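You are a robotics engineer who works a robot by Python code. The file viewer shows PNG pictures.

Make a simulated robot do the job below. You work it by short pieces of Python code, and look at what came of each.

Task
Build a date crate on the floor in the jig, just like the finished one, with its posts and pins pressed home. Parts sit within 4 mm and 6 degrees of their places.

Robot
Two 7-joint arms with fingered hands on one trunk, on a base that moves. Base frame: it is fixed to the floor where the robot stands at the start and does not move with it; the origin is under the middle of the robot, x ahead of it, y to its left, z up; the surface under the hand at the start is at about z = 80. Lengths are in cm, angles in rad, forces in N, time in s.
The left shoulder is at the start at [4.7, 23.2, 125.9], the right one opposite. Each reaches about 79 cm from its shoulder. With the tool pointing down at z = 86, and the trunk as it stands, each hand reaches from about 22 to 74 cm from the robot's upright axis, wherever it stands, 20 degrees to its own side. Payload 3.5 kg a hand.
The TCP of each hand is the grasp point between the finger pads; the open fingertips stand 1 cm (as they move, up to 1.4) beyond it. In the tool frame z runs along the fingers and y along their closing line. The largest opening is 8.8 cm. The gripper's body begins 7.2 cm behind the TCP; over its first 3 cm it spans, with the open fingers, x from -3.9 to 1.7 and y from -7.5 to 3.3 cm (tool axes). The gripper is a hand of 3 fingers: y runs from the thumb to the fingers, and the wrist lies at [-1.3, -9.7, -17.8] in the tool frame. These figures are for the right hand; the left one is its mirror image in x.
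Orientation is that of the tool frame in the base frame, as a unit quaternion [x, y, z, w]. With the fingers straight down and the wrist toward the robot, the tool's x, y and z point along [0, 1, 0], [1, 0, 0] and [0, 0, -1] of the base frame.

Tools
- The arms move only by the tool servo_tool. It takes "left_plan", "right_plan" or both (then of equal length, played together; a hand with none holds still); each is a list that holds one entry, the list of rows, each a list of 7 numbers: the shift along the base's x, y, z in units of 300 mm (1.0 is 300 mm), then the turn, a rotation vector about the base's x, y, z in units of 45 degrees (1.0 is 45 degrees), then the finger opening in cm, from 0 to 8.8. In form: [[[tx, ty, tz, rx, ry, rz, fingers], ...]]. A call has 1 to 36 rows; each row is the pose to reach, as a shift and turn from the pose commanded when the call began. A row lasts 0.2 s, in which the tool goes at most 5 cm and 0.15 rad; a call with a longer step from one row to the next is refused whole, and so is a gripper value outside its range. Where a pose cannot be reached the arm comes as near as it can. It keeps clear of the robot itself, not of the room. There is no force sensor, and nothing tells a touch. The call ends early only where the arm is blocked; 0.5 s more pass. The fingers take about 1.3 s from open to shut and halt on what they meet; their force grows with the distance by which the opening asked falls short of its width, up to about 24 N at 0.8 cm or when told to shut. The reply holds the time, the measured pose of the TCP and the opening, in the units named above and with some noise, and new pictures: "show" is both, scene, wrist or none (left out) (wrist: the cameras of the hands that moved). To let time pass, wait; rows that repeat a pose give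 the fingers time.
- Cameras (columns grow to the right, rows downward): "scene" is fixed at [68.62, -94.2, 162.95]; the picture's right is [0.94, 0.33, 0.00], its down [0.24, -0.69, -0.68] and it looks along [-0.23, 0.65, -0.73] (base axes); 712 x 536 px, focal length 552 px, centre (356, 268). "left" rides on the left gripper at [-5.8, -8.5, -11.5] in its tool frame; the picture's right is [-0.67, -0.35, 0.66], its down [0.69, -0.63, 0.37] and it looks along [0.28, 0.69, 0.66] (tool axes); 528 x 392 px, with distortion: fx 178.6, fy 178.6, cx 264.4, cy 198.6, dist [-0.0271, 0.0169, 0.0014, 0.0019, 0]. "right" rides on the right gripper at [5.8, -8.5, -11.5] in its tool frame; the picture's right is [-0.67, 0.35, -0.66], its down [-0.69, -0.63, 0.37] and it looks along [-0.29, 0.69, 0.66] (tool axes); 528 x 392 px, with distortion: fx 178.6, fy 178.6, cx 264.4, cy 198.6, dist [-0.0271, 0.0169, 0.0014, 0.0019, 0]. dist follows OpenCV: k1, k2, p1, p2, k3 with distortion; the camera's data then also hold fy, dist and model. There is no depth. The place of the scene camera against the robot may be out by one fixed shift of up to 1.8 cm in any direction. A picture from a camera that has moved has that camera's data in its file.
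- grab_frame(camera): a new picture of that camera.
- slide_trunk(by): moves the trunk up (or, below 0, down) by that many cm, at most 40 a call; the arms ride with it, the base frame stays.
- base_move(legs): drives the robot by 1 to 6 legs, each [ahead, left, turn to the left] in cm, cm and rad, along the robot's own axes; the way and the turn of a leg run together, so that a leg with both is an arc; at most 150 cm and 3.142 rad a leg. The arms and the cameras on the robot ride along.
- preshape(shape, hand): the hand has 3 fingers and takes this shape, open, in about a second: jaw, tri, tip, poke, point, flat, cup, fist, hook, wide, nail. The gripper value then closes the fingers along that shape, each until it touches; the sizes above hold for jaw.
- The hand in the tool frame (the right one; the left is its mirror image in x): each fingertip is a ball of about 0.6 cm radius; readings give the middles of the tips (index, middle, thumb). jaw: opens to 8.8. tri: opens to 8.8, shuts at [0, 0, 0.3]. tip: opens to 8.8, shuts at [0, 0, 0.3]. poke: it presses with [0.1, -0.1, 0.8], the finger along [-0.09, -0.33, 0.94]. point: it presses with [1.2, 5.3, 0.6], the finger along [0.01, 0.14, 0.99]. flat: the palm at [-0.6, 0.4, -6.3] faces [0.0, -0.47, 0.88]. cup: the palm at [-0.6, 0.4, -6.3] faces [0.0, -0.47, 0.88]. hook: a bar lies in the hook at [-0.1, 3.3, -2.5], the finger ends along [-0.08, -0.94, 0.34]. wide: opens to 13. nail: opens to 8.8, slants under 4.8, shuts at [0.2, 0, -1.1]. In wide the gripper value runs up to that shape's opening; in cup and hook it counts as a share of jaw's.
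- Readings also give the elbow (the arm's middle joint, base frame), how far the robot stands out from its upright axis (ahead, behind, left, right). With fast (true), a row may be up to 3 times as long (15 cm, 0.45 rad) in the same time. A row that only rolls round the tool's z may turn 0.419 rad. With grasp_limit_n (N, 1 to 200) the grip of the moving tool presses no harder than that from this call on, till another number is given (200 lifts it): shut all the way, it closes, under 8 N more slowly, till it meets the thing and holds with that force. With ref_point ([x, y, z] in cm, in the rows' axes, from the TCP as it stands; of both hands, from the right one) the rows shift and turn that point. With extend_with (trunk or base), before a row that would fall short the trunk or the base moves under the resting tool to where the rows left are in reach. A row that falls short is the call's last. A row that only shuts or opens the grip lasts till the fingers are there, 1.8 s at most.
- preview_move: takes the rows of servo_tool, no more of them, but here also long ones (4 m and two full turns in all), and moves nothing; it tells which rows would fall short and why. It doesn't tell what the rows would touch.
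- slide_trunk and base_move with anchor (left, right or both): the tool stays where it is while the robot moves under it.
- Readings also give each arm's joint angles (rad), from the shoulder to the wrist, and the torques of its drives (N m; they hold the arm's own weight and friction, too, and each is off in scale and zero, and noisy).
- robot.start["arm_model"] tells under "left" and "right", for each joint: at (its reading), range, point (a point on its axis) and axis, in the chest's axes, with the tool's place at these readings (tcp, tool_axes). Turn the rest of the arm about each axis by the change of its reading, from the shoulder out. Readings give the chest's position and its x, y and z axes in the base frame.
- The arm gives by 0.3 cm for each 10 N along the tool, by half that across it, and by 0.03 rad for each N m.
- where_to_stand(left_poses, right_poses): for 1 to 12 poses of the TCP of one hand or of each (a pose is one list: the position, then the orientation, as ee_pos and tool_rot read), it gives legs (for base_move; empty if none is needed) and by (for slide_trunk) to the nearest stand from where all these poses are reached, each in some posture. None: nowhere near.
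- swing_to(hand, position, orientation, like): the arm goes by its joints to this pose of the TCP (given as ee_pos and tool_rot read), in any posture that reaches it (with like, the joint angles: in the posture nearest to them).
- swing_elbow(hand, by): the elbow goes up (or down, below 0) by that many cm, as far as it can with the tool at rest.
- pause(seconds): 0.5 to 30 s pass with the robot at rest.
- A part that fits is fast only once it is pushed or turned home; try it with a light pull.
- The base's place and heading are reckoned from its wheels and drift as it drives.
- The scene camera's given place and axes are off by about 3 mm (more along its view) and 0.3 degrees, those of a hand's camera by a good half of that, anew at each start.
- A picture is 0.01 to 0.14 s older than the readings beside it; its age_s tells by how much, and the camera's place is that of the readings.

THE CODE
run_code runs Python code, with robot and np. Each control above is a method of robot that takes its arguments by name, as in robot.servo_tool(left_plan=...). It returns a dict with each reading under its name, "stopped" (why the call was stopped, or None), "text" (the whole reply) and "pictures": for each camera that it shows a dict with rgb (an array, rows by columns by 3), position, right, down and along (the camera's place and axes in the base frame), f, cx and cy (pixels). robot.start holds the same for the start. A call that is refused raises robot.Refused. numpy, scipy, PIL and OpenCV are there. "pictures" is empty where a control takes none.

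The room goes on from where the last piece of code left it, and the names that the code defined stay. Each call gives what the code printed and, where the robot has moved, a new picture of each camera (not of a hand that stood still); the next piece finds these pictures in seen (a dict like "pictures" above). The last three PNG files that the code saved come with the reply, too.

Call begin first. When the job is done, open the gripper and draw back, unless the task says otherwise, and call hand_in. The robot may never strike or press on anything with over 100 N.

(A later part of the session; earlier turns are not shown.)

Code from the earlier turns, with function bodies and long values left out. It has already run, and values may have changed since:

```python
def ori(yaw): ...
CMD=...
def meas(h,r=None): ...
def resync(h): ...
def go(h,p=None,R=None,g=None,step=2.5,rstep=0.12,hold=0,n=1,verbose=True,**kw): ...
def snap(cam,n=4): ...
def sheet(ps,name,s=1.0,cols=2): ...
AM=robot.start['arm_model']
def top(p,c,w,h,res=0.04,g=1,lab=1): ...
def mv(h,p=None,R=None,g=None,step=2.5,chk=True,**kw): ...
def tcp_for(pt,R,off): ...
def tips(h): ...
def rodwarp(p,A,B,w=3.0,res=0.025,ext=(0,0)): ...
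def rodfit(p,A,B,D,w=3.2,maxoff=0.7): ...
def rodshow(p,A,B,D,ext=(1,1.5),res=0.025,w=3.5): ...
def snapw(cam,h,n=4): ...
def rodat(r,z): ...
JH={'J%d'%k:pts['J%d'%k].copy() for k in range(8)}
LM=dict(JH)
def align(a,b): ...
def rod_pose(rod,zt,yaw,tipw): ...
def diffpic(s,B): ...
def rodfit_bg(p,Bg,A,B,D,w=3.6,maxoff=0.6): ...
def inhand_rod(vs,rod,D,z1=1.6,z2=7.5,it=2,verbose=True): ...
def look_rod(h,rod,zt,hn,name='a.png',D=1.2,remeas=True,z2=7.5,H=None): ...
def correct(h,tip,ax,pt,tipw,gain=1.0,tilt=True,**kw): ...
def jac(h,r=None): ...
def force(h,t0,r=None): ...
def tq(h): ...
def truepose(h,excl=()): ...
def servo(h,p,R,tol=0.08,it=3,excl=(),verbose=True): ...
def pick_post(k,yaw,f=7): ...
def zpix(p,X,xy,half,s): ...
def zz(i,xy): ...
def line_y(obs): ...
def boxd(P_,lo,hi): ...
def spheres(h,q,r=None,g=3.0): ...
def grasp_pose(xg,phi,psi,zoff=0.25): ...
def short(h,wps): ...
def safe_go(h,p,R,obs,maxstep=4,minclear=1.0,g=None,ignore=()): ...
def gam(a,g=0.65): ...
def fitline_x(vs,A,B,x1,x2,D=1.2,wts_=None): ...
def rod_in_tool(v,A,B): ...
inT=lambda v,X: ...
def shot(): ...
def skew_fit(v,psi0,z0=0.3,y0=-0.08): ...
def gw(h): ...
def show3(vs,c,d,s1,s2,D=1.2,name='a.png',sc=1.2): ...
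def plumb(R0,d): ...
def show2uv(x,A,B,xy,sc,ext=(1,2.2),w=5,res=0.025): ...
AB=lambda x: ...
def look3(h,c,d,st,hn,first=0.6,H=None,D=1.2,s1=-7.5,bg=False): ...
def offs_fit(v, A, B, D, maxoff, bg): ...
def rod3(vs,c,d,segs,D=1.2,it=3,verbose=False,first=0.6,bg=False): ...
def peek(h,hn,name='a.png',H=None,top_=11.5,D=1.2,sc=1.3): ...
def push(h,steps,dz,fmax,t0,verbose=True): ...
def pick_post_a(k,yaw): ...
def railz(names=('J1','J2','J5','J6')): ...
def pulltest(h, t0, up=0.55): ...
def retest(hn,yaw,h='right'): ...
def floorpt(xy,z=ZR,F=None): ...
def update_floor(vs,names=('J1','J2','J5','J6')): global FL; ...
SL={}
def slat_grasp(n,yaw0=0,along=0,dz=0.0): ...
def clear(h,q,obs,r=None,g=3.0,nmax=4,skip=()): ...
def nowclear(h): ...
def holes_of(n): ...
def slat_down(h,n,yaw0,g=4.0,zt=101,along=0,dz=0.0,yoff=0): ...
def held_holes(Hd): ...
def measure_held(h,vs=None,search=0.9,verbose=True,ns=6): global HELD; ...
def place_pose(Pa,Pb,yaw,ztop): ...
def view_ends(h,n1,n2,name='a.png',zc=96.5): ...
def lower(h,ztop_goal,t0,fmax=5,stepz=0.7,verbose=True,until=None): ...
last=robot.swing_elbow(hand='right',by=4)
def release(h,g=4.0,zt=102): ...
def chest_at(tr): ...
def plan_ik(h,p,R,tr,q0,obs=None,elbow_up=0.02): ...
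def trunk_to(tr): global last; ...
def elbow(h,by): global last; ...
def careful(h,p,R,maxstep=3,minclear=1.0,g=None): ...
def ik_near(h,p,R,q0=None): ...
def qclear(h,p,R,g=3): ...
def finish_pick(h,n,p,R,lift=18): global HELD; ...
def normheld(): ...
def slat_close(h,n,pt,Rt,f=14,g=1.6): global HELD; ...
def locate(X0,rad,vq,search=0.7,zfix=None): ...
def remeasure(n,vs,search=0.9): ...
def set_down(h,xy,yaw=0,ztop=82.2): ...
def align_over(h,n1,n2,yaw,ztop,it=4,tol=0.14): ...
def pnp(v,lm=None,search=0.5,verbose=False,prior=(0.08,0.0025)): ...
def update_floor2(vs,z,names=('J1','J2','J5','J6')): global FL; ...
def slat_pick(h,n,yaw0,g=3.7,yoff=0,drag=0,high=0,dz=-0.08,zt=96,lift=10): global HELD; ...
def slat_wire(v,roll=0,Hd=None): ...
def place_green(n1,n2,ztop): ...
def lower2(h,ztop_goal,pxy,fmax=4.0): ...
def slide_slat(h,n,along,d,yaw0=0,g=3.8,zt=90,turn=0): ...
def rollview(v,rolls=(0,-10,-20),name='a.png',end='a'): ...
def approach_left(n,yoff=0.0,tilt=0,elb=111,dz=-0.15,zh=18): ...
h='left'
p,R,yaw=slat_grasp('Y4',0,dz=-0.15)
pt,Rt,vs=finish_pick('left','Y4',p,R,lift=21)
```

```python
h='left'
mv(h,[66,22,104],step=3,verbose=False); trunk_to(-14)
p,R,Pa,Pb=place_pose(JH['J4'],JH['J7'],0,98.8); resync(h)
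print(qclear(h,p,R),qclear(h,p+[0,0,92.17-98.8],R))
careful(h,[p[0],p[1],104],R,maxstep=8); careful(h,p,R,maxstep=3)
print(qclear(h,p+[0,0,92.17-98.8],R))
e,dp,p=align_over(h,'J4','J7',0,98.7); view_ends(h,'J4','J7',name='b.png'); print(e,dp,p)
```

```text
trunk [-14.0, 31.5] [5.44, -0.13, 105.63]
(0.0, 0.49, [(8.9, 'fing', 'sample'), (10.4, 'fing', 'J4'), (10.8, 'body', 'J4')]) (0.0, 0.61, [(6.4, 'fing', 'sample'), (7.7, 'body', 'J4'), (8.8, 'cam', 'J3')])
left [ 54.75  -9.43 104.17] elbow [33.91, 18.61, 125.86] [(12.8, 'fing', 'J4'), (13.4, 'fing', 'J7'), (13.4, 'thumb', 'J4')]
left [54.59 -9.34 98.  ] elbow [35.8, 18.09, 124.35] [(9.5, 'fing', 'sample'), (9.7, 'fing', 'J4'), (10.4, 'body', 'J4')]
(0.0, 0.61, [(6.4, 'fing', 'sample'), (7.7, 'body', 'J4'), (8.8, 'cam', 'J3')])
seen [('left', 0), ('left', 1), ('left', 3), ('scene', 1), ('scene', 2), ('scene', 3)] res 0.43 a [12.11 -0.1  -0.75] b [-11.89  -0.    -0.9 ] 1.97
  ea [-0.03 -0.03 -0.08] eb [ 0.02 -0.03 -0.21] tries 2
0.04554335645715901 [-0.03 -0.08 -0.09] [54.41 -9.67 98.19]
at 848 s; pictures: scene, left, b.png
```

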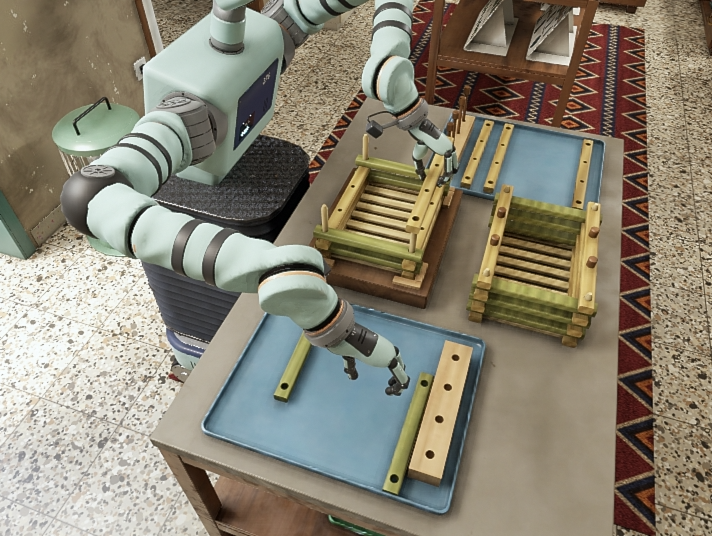

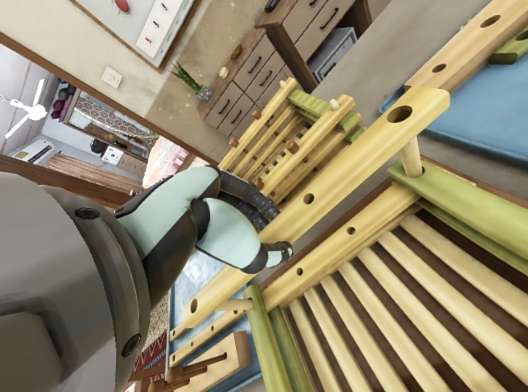

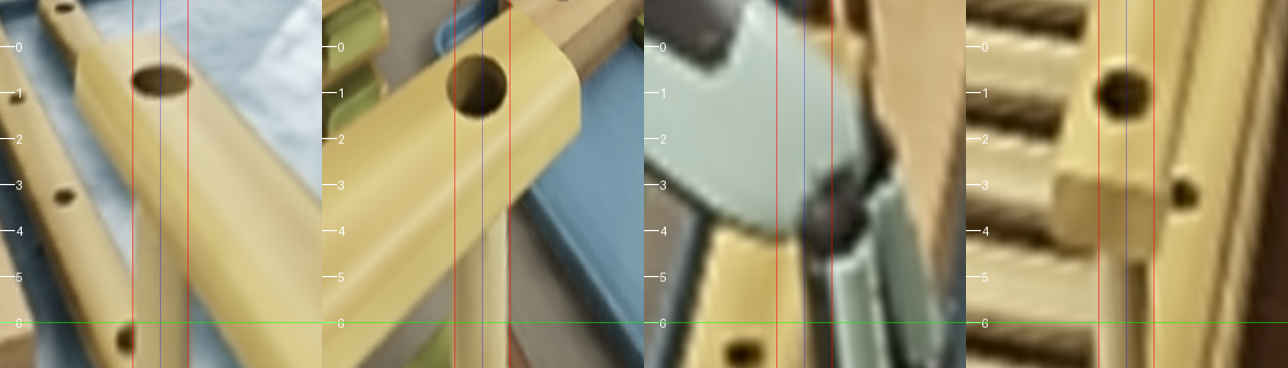

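```python
res=lower2('left',92.17,p-dp)
if res=='seated':
    release('left',zt=103); LM.pop('J5',None); LM.pop('J6',None)
    update_floor2([snap('scene',6),snap('left',4)],92.17,names=('J5','J6'))
```

```text
seated 97.81:-0.1 97.32:-0.2 96.80:-1.6 96.39:0.1 95.87:0.1 94.61:-0.8 93.44:0.1 92.18:-0.9 92.14:2.4 92.01:7.7 F [-1.35  1.03  7.71]
left at [ 54.37  -9.86 103.15] err [-0.13 -0.24  0.15] rot err deg [-0.14 -0.54  0.12] grip 3.96 t 860.8
J5 [54.37 -5.64 92.17] 0.0
J6 [ 54.37 -13.64  92.18] 0.0
floor [45.99 -9.7 ] 0.19
at 861 s; pictures: scene, left
```

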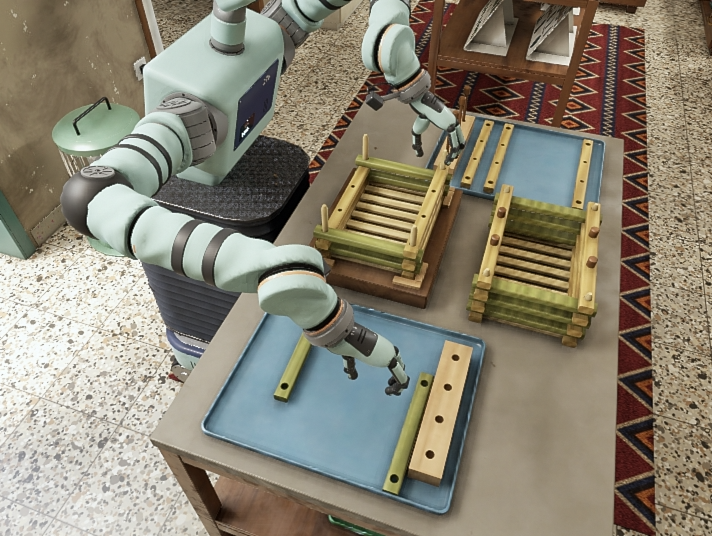

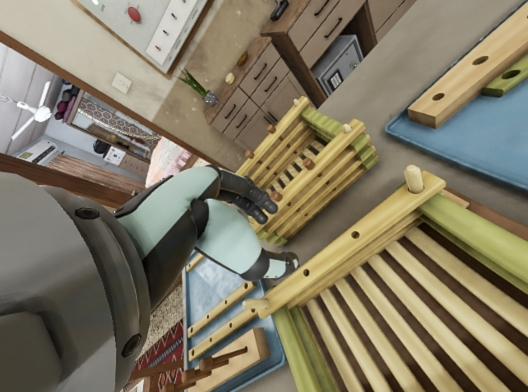

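```python
h='left'; resync(h)
mv(h,[56,-8,106],ori(0),step=3,verbose=False); mv(h,[70,24,104],ori(0),step=3.5,verbose=False); trunk_to(-5)
careful(h,[78,25.5,92],ori(0),maxstep=5)
v=snap(h,5); s=snap('scene',8); remeasure('Y5',[s,v])
print(np.array(AM['left']['range']))
```

```text
trunk [-5.0, 40.5] [9.87, -0.17, 95.44]
left [78.09 25.56 91.74] elbow [41.13, 36.39, 105.29] [(8.7, 'forearm', 'pin3'), (9.0, 'forearm', 'pin2'), (11.1, 'upperarm', 'pin3')]
Y5 moved [-0.    0.02] [0.03 0.02] n 7 res 0.07
[[-1.15  2.97]
 [-0.4   2.57]
 [-2.57  2.57]
 [ 0.03  2.51]
 [-2.86  2.86]
 [-2.86  2.86]
 [-3.    3.  ]]
at 869 s; pictures: scene, left
```

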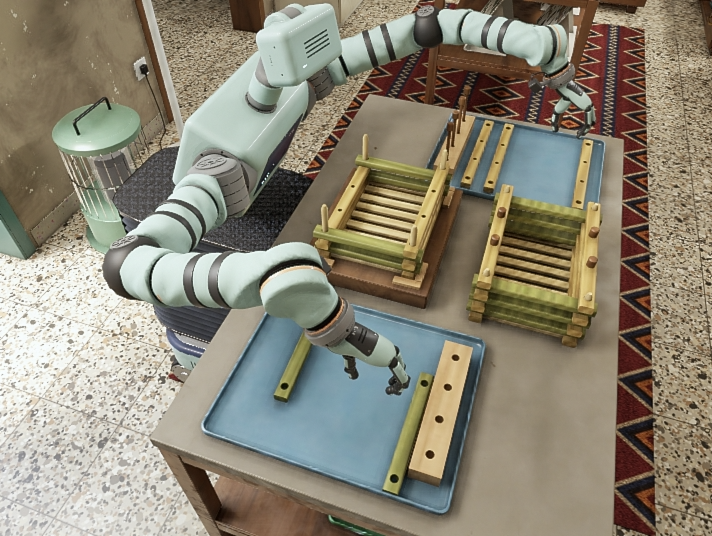

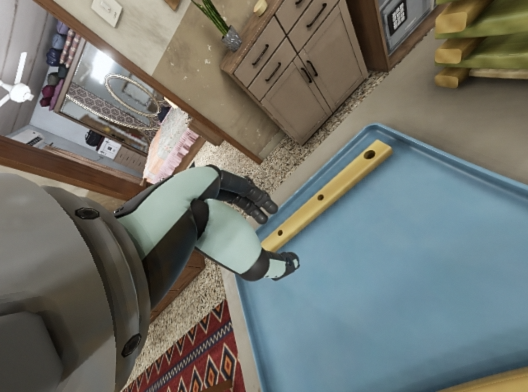

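```python
sheet([top(s,[84,25.5,82.2],14,32,res=0.05),top(v,[84,25.5,82.2],14,32,res=0.05),top(s,[84,25.5,81.5],14,32,res=0.05),top(v,[84,25.5,81.5],14,32,res=0.05)],'a.png',1.0,cols=4); print(SL['Y5'])
```

```text
(array([84.7 , 37.58, 82.25]), array([83.96, 13.59, 82.21]))
at 869 s; pictures: a.png
```

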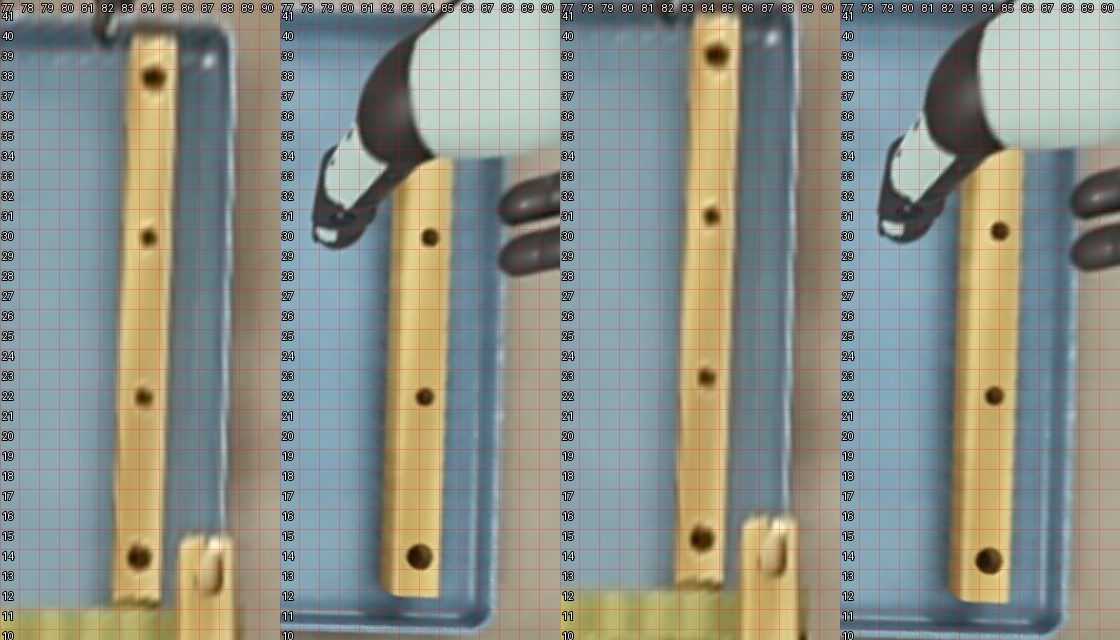

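```python
h='left'; go(h,g=8.8,verbose=False); print(gw(h))
p0,R,yaw=slat_grasp('Y5',0,dz=0.1); tips=np.array(gw(h)[1]); yt=tips[:2,1].mean(); xt=tips[:2,0].mean()
c=(SL['Y5'][0]+SL['Y5'][1])/2; p=np.r_[(c+R[:,1]*(2.05-yt)-R[:,0]*xt)[:2],81.85]; print(p,yaw,qclear(h,p,R,g=8.8))
careful(h,p+[0,0,6],R); elbow(h,3.0); print(nowclear(h),qclear(h,p,R,g=8.8))
careful(h,p+[0,0,2.5],R); pt,Rt=servo(h,p+[0,0,2.5],R,tol=0.12,it=2); print(pt,qclear(h,p,R,g=8.8))
```

```text
(8.24, [[-0.79, 4.86, 0.17], [0.71, 5.03, 0.35], [0.04, -5.04, 0.13]])
[81.43 25.71 81.85] -1.7639980218085043 (0.0, 0.79, [(1.9, 'forearm', 'pin2'), (2.0, 'forearm', 'pin3'), (5.4, 'forearm', 'pin1')])
left [81.6  25.72 87.68] elbow [43.39, 33.71, 102.22] [(5.0, 'forearm', 'pin2'), (5.2, 'forearm', 'pin3'), (7.1, 'upperarm', 'pin3')]
elbow [42.85, 32.32, 105.41] None [2.297, 0.897, -1.991, 0.778, 2.3, -1.042, 0.555]
[(7.0, 'forearm', 'pin2'), (7.4, 'forearm', 'pin3'), (8.9, 'forearm', 'pin1')] (0.0, 0.54, [(3.6, 'forearm', 'pin2'), (4.3, 'forearm', 'pin3'), (6.0, 'body', 'table')])
left [81.42 25.8  84.06] elbow [43.23, 32.83, 104.15] [(4.8, 'forearm', 'pin2'), (5.4, 'forearm', 'pin3'), (7.3, 'forearm', 'pin1')]
servo err [-0.05  0.08  0.29] [-0.11 -0.49  0.31]
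[81.39 25.8  84.64] (0.0, 0.56, [(3.5, 'forearm', 'pin2'), (4.2, 'forearm', 'pin3'), (6.0, 'body', 'table')])
at 881 s; pictures: scene, left
```

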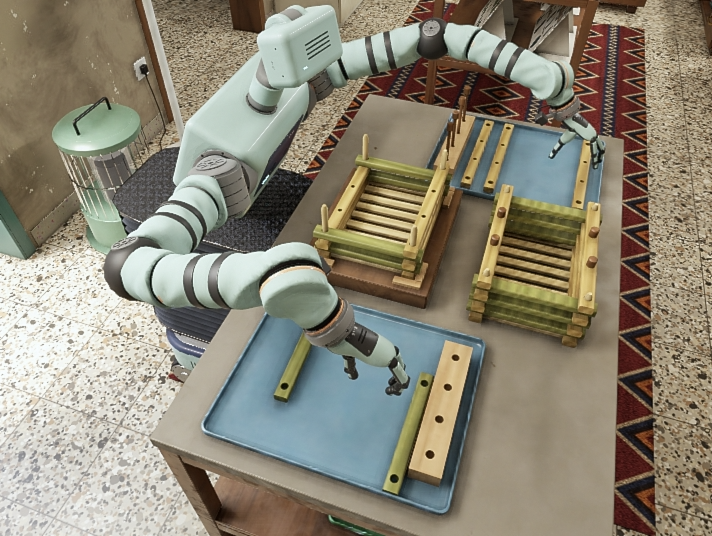

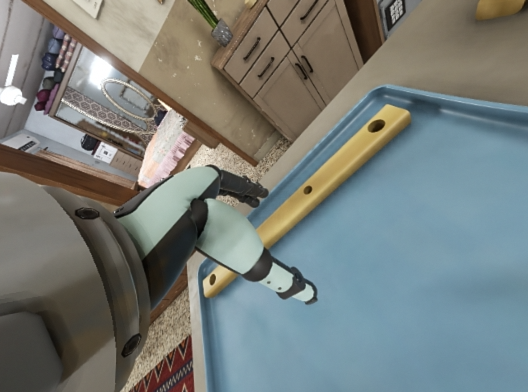

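```python
h='left'; t0=tq(h)
go(h,CMD[h]['p']+[0,0,-2.7],step=0.6,hold=1,verbose=False); print(meas(h)[0],force(h,t0),nowclear(h))
for k in holes_of('Y5'): LM.pop(k,None)
go(h,CMD[h]['p']+[-3,0,0],step=0.6,verbose=False); print(meas(h)[0],force(h,t0),nowclear(h))
go(h,CMD[h]['p']+[-5,0,0],step=0.8,verbose=False); print(meas(h)[0],force(h,t0),nowclear(h))
go(h,g=4.0,n=8,verbose=False); print(gw(h))
```

```text
[81.51 25.75 81.77] [-0.29 -1.01  0.06] [(3.7, 'forearm', 'pin2'), (4.3, 'forearm', 'pin3'), (5.7, 'body', 'table')]
[78.35 25.73 81.83] [-0.49  0.1   1.48] [(4.7, 'forearm', 'pin2'), (5.0, 'forearm', 'pin3'), (5.7, 'body', 'table')]
[73.42 25.83 81.66] [-2.52  1.86  3.62] [(3.9, 'forearm', 'pin2'), (4.3, 'forearm', 'pin3'), (5.6, 'wrist', 'pin2')]
(3.99, [[-0.73, 2.55, 0.31], [0.76, 2.61, 0.27], [-0.03, -2.71, 0.24]])
at 890 s; pictures: scene, left
```

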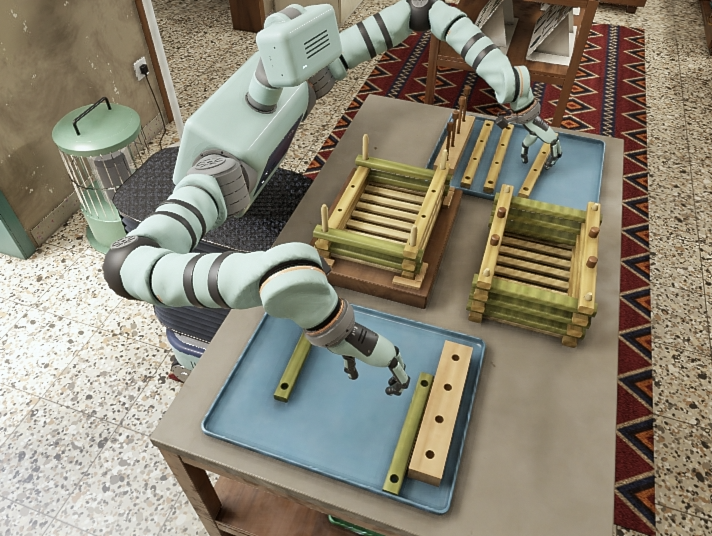

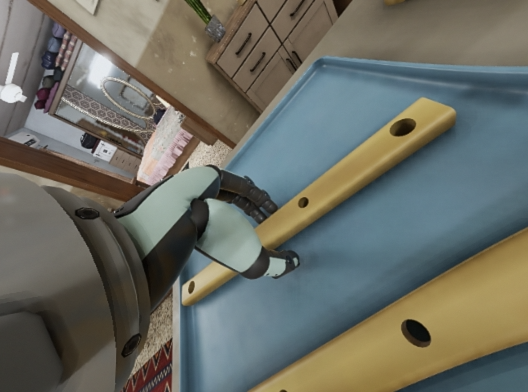

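```python
h='left'; go(h,g=1.7,n=6,verbose=False); print(gw(h)); pt,Rt,_=truepose(h)
go(h,g=3.7,n=3,verbose=False); go(h,CMD[h]['p']+[0,0,4],step=1,verbose=False)
u=Rt[:,0]*[1,1,0]; c=np.r_[pt[:2],82.22]; c[1]=25.6; SL['Y5']=(c+12*u,c-12*u)
vs=[snap('scene',6),snap(h,4)]; remeasure('Y5',vs,search=1.8); remeasure('Y5',vs); print(SL['Y5'])
```

```text
(2.22, [[-0.64, 1.72, 0.33], [0.71, 1.81, 0.25], [-0.1, -1.37, 0.22]])
Y5 moved [0.74 0.63] [-0.47  0.69] n 7 res 0.11
Y5 moved [-0.  0.] [-0.  0.] n 7 res 0.11
(array([74.38, 38.23, 82.22]), array([72.56, 14.3 , 82.22]))
at 894 s; pictures: scene, left
```

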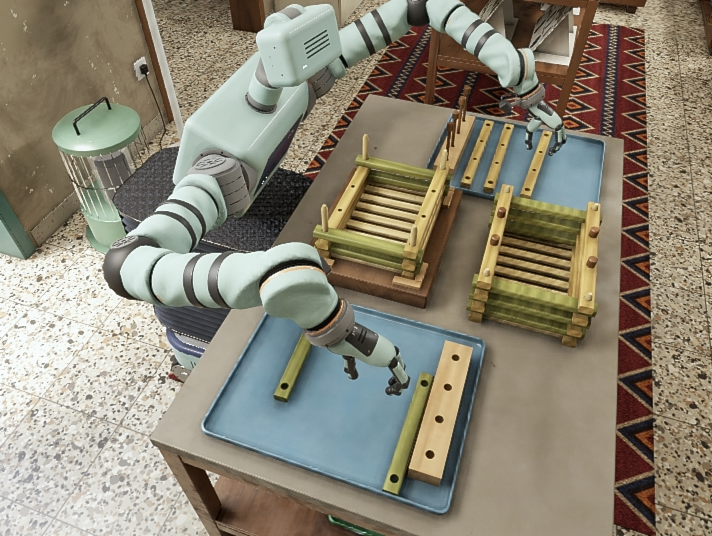

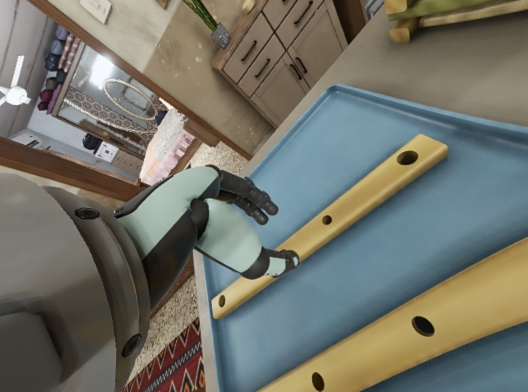

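```python
def pick_left(n,dz=-0.15):
    h='left'; p,R,yaw=slat_grasp(n,0,dz=dz)
    careful(h,p+[0,0,3],R); servo(h,p+[0,0,3],R,tol=0.15,it=1,excl=holes_of(n)); c=qclear(h,p,R); print(c); assert c[2][0][0]>1.2
    pt,Rt,vs=finish_pick('left',n,p,R,lift=21); print(pt,nowclear('left'),last['left_elbow'])
pick_left('Y5')
```

```text
left [73.45 26.28 84.4 ] elbow [37.56, 39.81, 107.38] [(5.9, 'forearm', 'pin2'), (5.9, 'forearm', 'pin3'), (7.4, 'wrist', 'pin2')]
servo err [0.11 0.05 0.02] [ 0.02 -0.14 -0.26]
(0.0, 0.5, [(4.0, 'forearm', 'pin2'), (4.1, 'forearm', 'pin3'), (5.7, 'body', 'table')])
servo err [ 0.03  0.01 -0.03] [ 0.   -0.12 -0.26]
[(3.7, 'forearm', 'pin2'), (3.7, 'forearm', 'pin3'), (5.4, 'body', 'table')]
(2.11, [[-0.7, 1.55, 0.3], [0.84, 1.56, 0.29], [-0.05, -1.57, 0.21]])
seen [('left', 0), ('left', 1), ('left', 3), ('scene', 1), ('scene', 2), ('scene', 3)] res 0.5 a [11.9  -0.41 -0.93] b [-12.09   0.46  -0.81] 1.99
[ 73.57  26.18 102.4 ] [(12.6, 'upperarm', 'table'), (18.0, 'forearm', 'pin3'), (18.2, 'forearm', 'pin2')] [36.81, 36.16, 112.84]
at 903 s; pictures: scene, left
```

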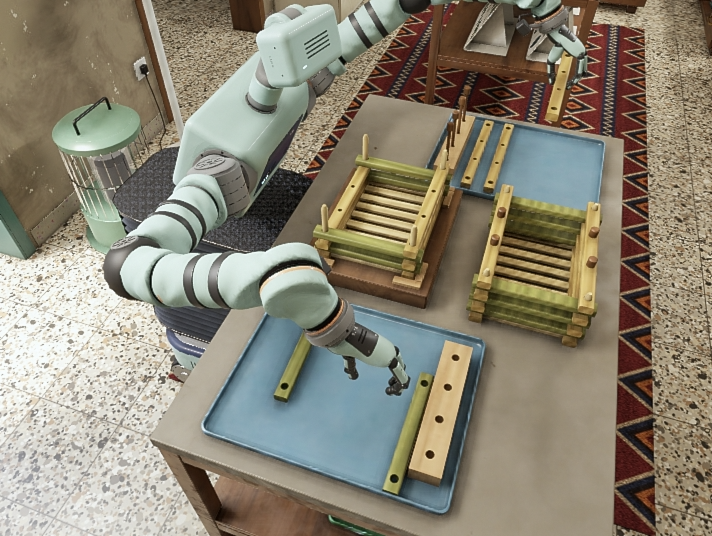

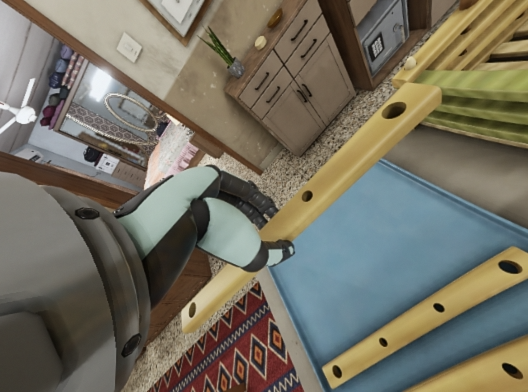

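```python
def carry_yellow(n1,n2,ztop,tr):
    h='left'
    mv(h,[62,20,104],step=3,verbose=False); trunk_to(-14)
    if tr<-15: mv(h,[52,10,105],step=3,verbose=False); trunk_to(tr)
    p,R,Pa,Pb=place_pose(JH[n1],JH[n2],0,98.8); resync(h)
    print(qclear(h,p,R),qclear(h,p+[0,0,ztop-98.8],R))
    careful(h,[p[0],p[1],104],R,maxstep=8); careful(h,p,R,maxstep=3)
    print(qclear(h,p+[0,0,ztop-98.8],R))
    e,dp,p=align_over(h,n1,n2,0,98.7); view_ends(h,n1,n2,name='b.png'); print(e,dp,p); return e,dp,p
e,dp,p=carry_yellow('J0','J3',92.17,-26)
```

```text
trunk [-14.0, 31.5] [5.36, -0.04, 105.9]
trunk [-26.0, 19.5] [0.51, -0.15, 118.76]
(0.0, 0.39, [(10.6, 'fing', 'J0'), (10.6, 'fing', 'J3'), (10.8, 'body', 'J0')]) (0.0, 0.3, [(7.6, 'body', 'J0'), (9.2, 'cam', 'J3'), (9.7, 'flange', 'J0')])
left [ 37.38  -9.59 103.99] elbow [30.28, 15.79, 137.77] [(12.7, 'fing', 'J0'), (13.1, 'fing', 'J3'), (13.4, 'thumb', 'J0')]
left [37.42 -9.62 97.97] elbow [31.57, 13.9, 134.13] [(10.0, 'fing', 'J0'), (10.4, 'body', 'J0'), (10.6, 'fing', 'J3')]
(0.0, 0.29, [(7.6, 'body', 'J0'), (9.2, 'cam', 'J3'), (9.7, 'flange', 'J0')])
seen [('left', 0), ('left', 1), ('left', 3), ('scene', 0), ('scene', 1), ('scene', 3)] res 0.2 a [11.93 -0.23 -0.59] b [-12.07  -0.05  -0.58] 2.01
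  ea [ 0.09  0.05 -0.04] eb [-0.07  0.05 -0.06] tries 1
0.10649954504247597 [ 0.13  0.02 -0.02] [37.57 -9.69 97.99]
at 920 s; pictures: scene, left, b.png
```

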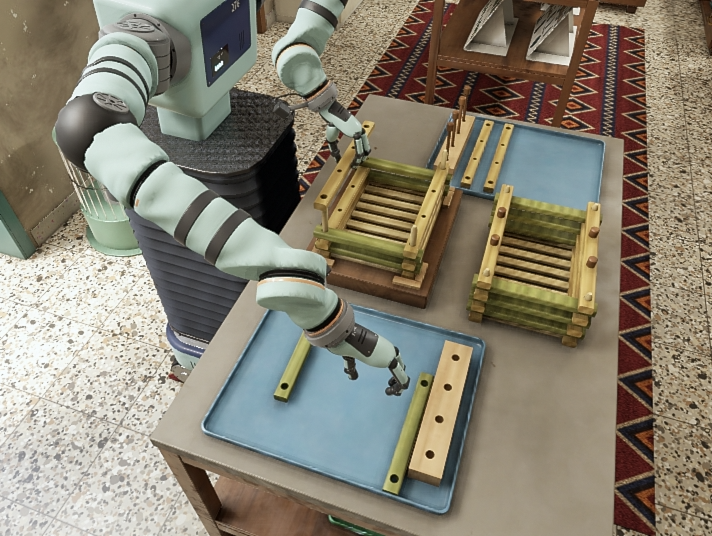

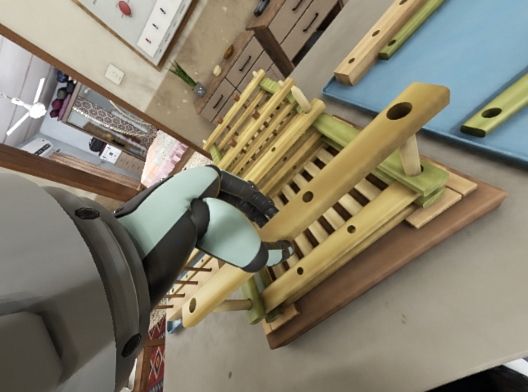

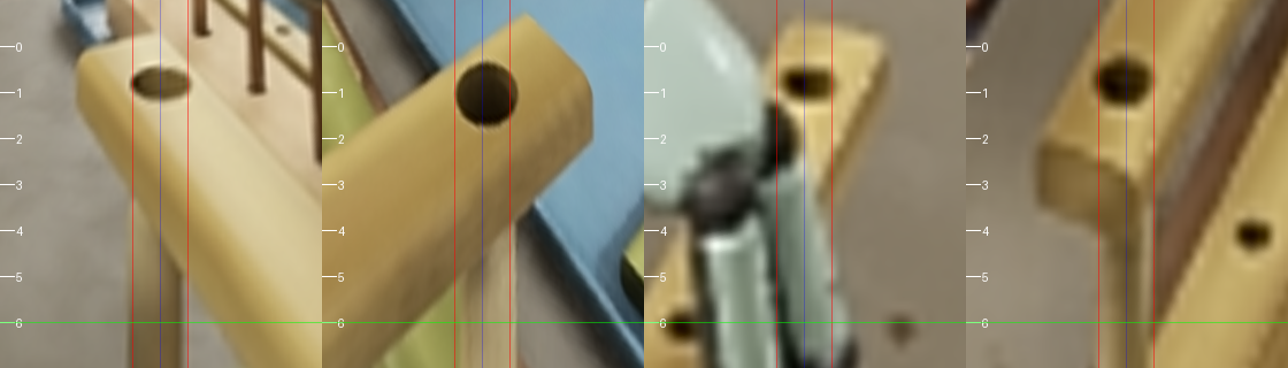

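```python
res=lower2('left',92.17,p-dp)
if res=='seated':
    release('left',zt=103)
    update_floor2([snap('scene',6),snap('left',4)],92.17)
```

```text
seated 97.86:0.3 97.30:-0.7 96.84:0.4 96.33:-1.1 95.84:-0.2 94.67:0.3 93.57:-1.3 92.23:-2.8 92.16:-1.4 92.15:4.5 F [ 1.48 -0.26  4.5 ]
left at [ 37.59  -9.76 103.08] err [ 0.09 -0.02  0.08] rot err deg [-0.05  0.04 -0.22] grip 3.91 t 932.6
J1 [37.44 -5.72 92.16] 0.2
J2 [ 37.47 -13.72  92.19] 0.0
J5 None 1
J6 [ 54.35 -13.64  92.15] 0.1
floor [45.92 -9.69] 0.19
at 933 s; pictures: scene, left
```

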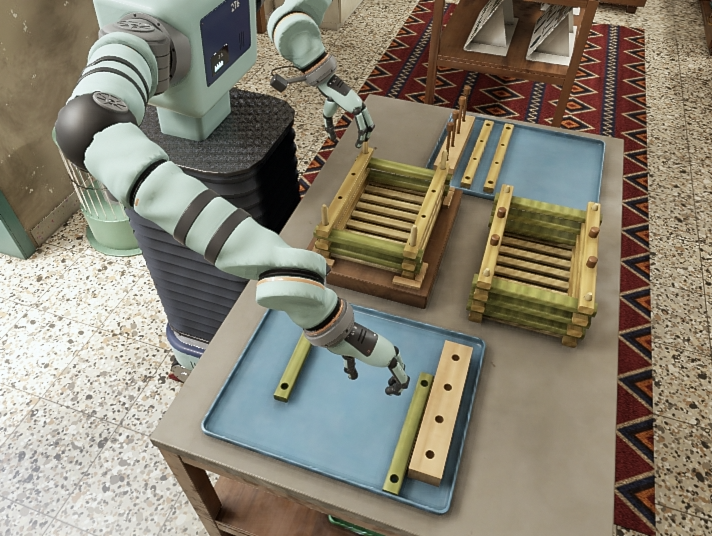

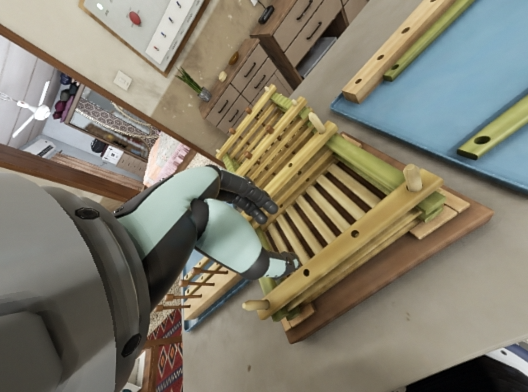

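```python
LM['J5']=np.array([54.37,-5.64,92.17])
resync('left'); mv('left',[40,0,108],step=3,verbose=False); mv('left',[44,32,112],ori(-20),step=4,verbose=False)
remeasure('G1',[snap('scene',6),snap('right',4)])
p,R,yaw=slat_grasp('G1',0,dz=-0.18); print(p,yaw,qclear('right',p,R))
pt,Rt,vs=slat_pick('right','G1',0,g=3.7,dz=-0.18,zt=94,lift=10)
```

```text
G1 not seen
[ 40.95 -42.39  81.44] 2.0778949206208495 (0.0, 0.0, [(5.5, 'body', 'table'), (9.5, 'cam', 'table'), (10.1, 'flange', 'table')])
servo err [ 0.03 -0.15 -0.14] [ 0.07 -0.08  0.06]
servo err [ 0.01 -0.06  0.2 ] [ 0.06 -0.3  -0.08]
[(5.2, 'body', 'table'), (9.2, 'cam', 'table'), (9.8, 'flange', 'table')]
(2.09, [[0.63, 1.48, 0.26], [-0.66, 1.44, 0.29], [-0.05, -1.63, 0.24]])
seen [('right', 0), ('right', 1), ('scene', 0), ('scene', 1)] res 0.35 a [ 8.37 -0.23 -0.72] b [-8.63 -0.19 -0.65] 1.97
at 948 s; pictures: scene, right, left
```

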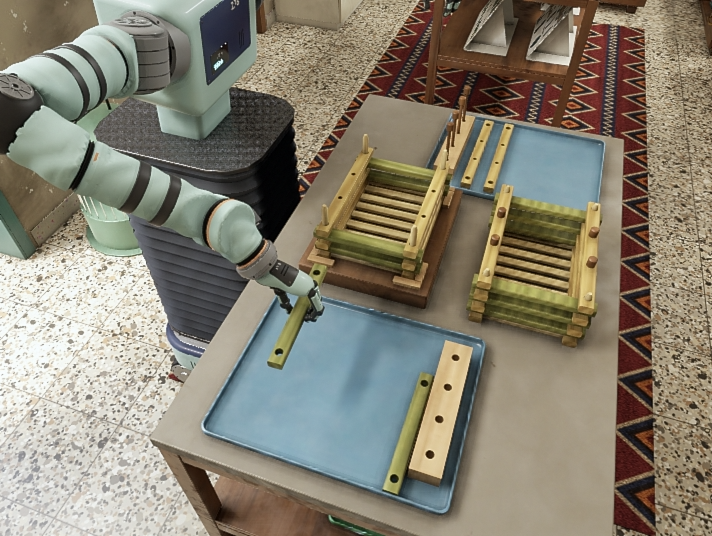

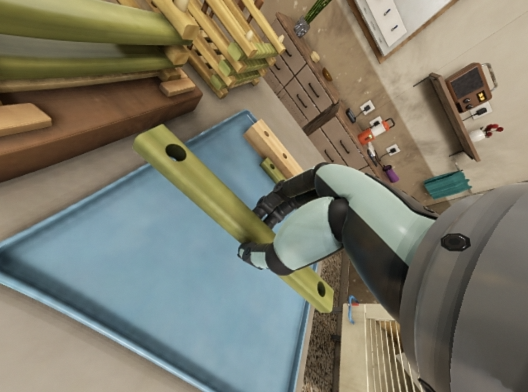

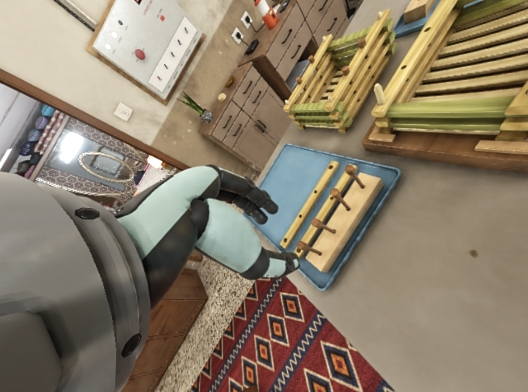

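```python
print(place_green('J0','J4',93.77))
```

```text
[(7.1, 'fing', 'J0'), (7.3, 'thumb', 'J0'), (7.5, 'fing', 'J4')] (0.0, 0.53, [(5.5, 'body', 'J4'), (5.9, 'thenar', 'J0'), (6.4, 'fing', 'J0')])
seen [('right', 0), ('right', 1), ('scene', 0), ('scene', 1)] res 0.15 a [ 8.53  0.2  -0.89] b [-8.46 -0.1  -0.65] 1.96
  ea [-0.03 -0.16  0.02] eb [-0.03  0.32  0.01] tries 3
('misaligned', np.float64(0.32125704544872213), array([ 0.02, -0.02, -0.  ]), array([45.9 ,  2.25, 97.97]))
at 959 s; pictures: scene, right, b.png
```

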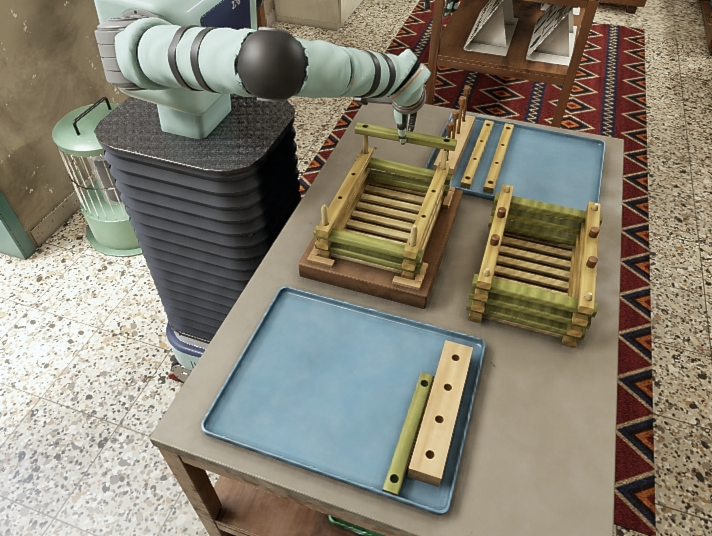

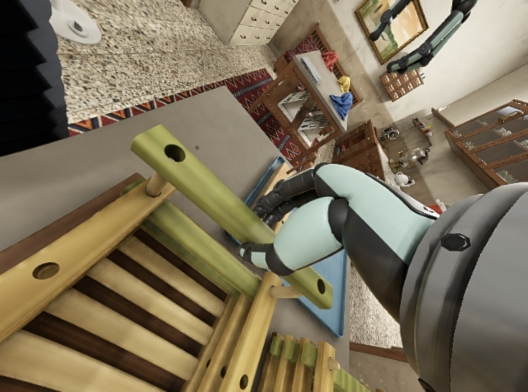

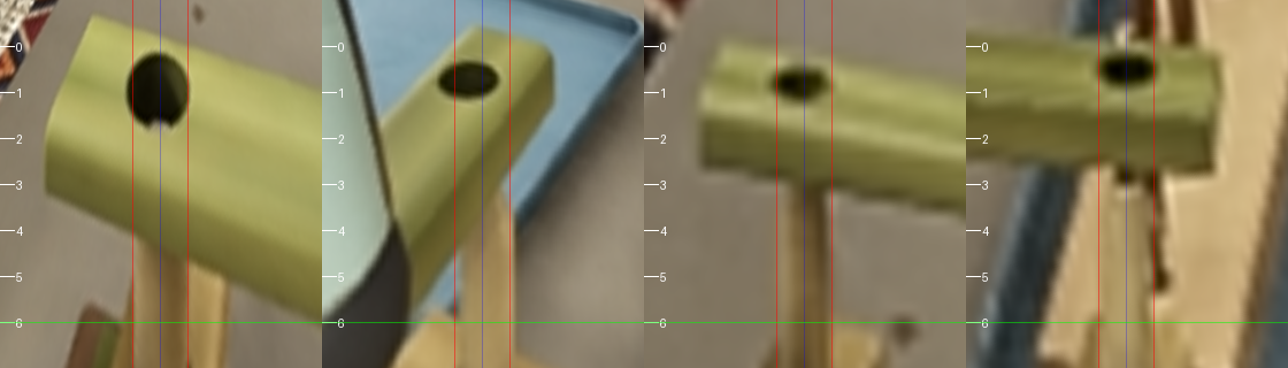

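```python
h='right'; e,dp,p=align_over(h,'J0','J4',90,98.7,it=4); view_ends(h,'J0','J4',name='b.png'); print(e)
if e<0.24:
    res=lower2(h,93.77,p-dp)
    if res=='seated': release(h)
```

```text
seen [('right', 0), ('right', 1), ('scene', 0), ('scene', 1)] res 0.11 a [ 8.5  -0.15 -0.81] b [-8.49  0.28 -0.61] 2.02
  ea [ 0.04 -0.1   0.1 ] eb [ 0.04  0.09 -0.04] tries 1
0.10950386535663356
seated 97.95:-0.1 97.47:0.1 96.90:-0.7 96.64:1.0 95.90:-0.2 94.90:0.8 93.75:-0.1 93.72:2.6 93.66:7.6 F [0.29 0.77 7.56]
right at [ 45.76   2.07 102.06] err [-0.17 -0.14  0.06] rot err deg [-0.16 -0.34  0.04] grip 3.98 t 971.0
at 971 s; pictures: scene, right, b.png
```

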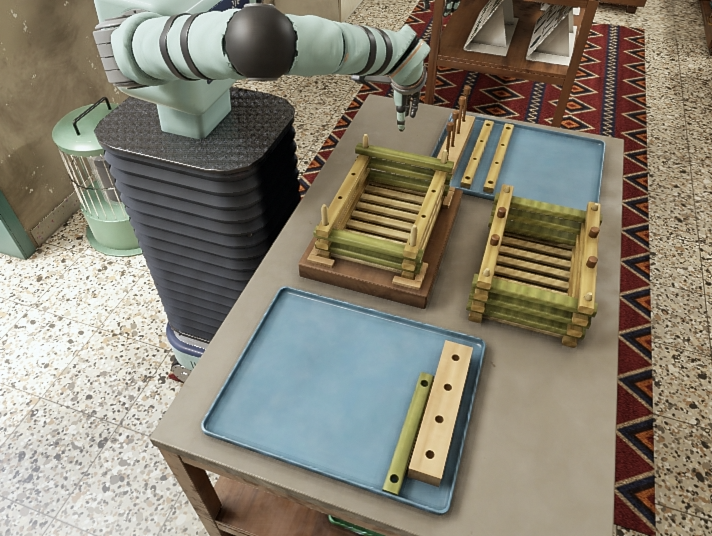

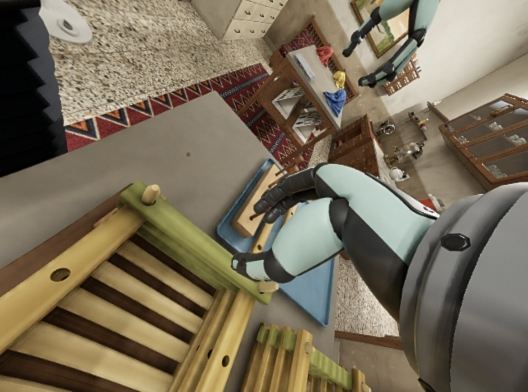

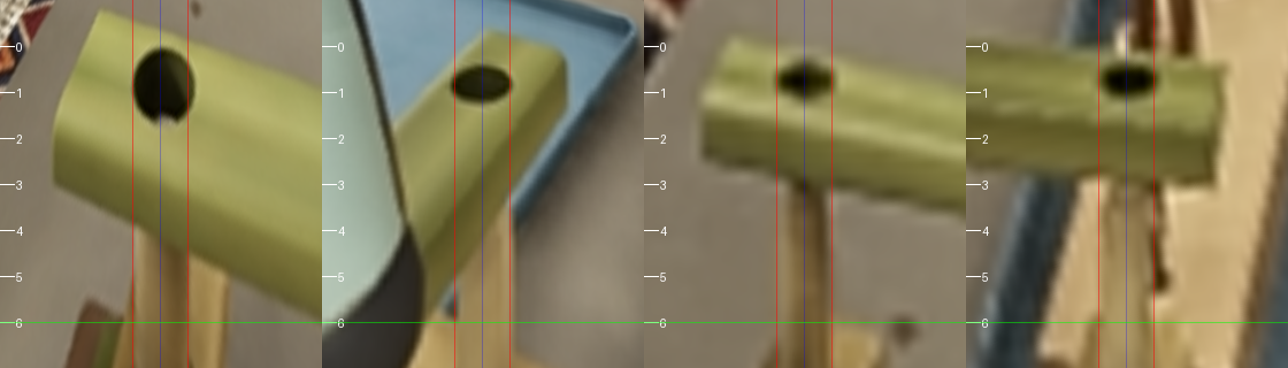

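```python
h='right'; resync(h)
mv(h,[46,-20,104],ori(85),step=3.5,verbose=False); mv(h,[48,-36,103],ori(60),step=3.5,verbose=False); mv(h,[56,-51,95],ori(0),g=4.0,step=3.5,verbose=False)
trunk_to(-18)
remeasure('G5',[snap('scene',6),snap(h,4)])
p0,R,yaw=slat_grasp('G5',0); tips=np.array(gw(h)[1]); print(tips); yt=tips[:2,1].mean(); xt=tips[:2,0].mean()
c=(SL['G5'][0]+SL['G5'][1])/2; p=np.r_[(c+R[:,1]*(-0.25-yt)-R[:,0]*xt)[:2],83.05]; print(p,yaw,qclear(h,p,R,g=4))
careful(h,p+[0,0,3],R,minclear=-0.5); pt,Rt=servo(h,p+[0,0,3],R,tol=0.12,it=2); print(pt)
```

```text
trunk [-18.0, 27.5] [3.38, -0.12, 110.69]
G5 moved [0.01 0.  ] [0. 0.] n 3 res 0.01
[[ 0.68  2.56  0.26]
 [-0.71  2.6   0.31]
 [-0.01 -2.69  0.2 ]]
[ 59.99 -51.19  83.05] -0.7155705827403835 (0.0, 0.55, [(-0.1, 'fing', 'postblock'), (5.0, 'body', 'postblock'), (6.9, 'thenar', 'postblock')])
right [ 60.12 -51.12  86.  ] elbow [24.8, -49.1, 116.72] [(2.4, 'fing', 'postblock'), (7.3, 'body', 'postblock'), (8.0, 'thumb', 'postblock')]
servo err [-0.07  0.12  0.08] [-0.01  0.13  0.25]
[ 59.91 -51.07  86.13]
at 984 s; pictures: scene, right
```

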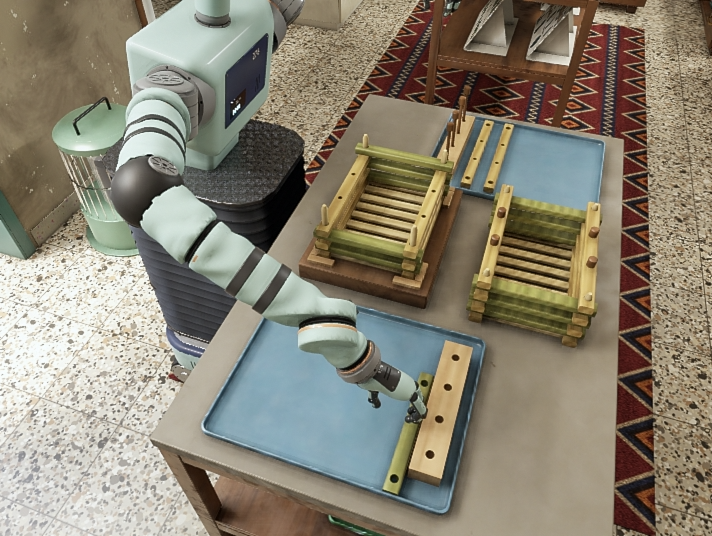

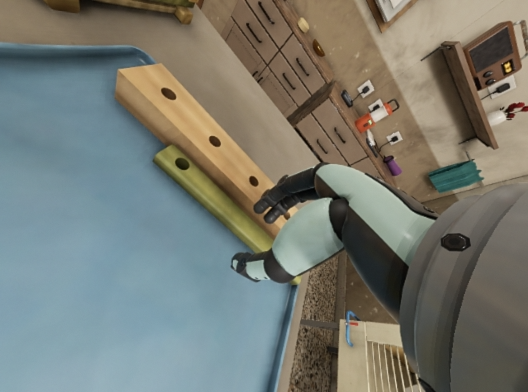

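```python
h='right'; go(h,CMD[h]['p']+[-2.3,0,0],g=8.6,n=3,verbose=False); tips=np.array(gw(h)[1]); print(tips); yt=tips[:2,1].mean(); xt=tips[:2,0].mean()
p=np.r_[(c+R[:,1]*(-0.2-yt)-R[:,0]*xt)[:2],83.05]
go(h,p+[0,0,1.2],R,step=0.8,verbose=False); pt,Rt=servo(h,p+[0,0,1.2],R,tol=0.12,it=2); print(pt)
go(h,CMD[h]['p']+[0,0,-0.5],step=0.3,verbose=False); t0=tq(h)
for k in range(8):
    go(h,CMD[h]['p']+[0,0,-0.2],step=0.2,verbose=False); F=force(h,t0); print(meas(h)[0],F,gw(h)[1])
    if F[2]>2.5: break
for k in holes_of('G5'): LM.pop(k,None)
go(h,CMD[h]['p']+[-3,0.5,0],step=0.5,verbose=False); print(meas(h)[0],force(h,t0))
```

```text
[[ 0.78  4.77  0.33]
 [-0.69  4.85  0.27]
 [-0.01 -4.8   0.14]]
servo err [ 0.1  -0.2  -0.02] [-0.13  0.13 -0.26]
[ 57.9  -51.43  84.23]
[ 57.92 -51.31  83.54] [-0.67  0.62  0.59] [[0.78, 4.89, 0.33], [-0.73, 4.93, 0.3], [0.0, -4.85, 0.19]]
[ 57.93 -51.4   83.31] [-1.64  0.67  1.29] [[0.78, 4.89, 0.33], [-0.73, 4.93, 0.3], [0.0, -4.85, 0.19]]
[ 57.82 -51.46  83.24] [-1.46  0.65  1.57] [[0.78, 4.89, 0.33], [-0.73, 4.93, 0.3], [0.0, -4.85, 0.19]]
[ 57.78 -51.48  83.06] [-0.25 -0.06  0.06] [[0.78, 4.89, 0.33], [-0.73, 4.93, 0.3], [0.0, -4.85, 0.19]]
[ 57.77 -51.44  83.01] [-0.17 -0.15  2.82] [[0.78, 4.89, 0.33], [-0.73, 4.93, 0.3], [0.0, -4.85, 0.19]]
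[ 55.06 -50.87  82.81] [ 1.18 -0.37 -0.2 ]
at 992 s; pictures: scene, right
```

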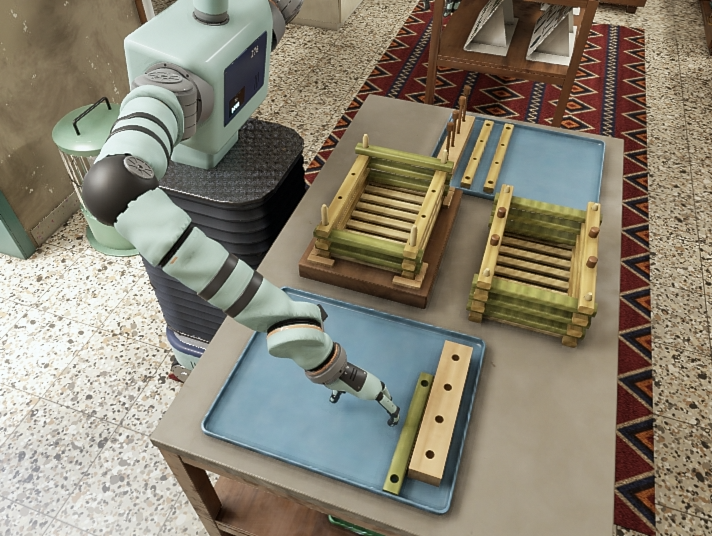

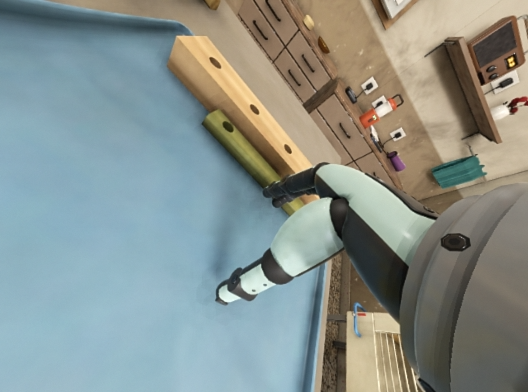

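```python
h='right'; go(h,CMD[h]['p']+[0,0,4],step=1,verbose=False); mv(h,[54,-57,90],ori(0),verbose=False)
v=snap(h,5); s=snap('scene',8); remeasure('G5',[s,v]); print(SL['G5'])
sheet([top(s,[63,-59,82.15],14,14,res=0.03),top(v,[63,-59,82.15],14,14,res=0.03),top(s,[63,-59,81.2],14,14,res=0.03),top(v,[63,-59,81.2],14,14,res=0.03)],'a.png',1.0,cols=2)
```

```text
G5 moved [0.05 0.01] [0.02 0.01] n 4 res 0.01
(array([ 62.97, -42.73,  82.15]), array([ 62.73, -59.73,  82.13]))
at 994 s; pictures: scene, right, a.png
```

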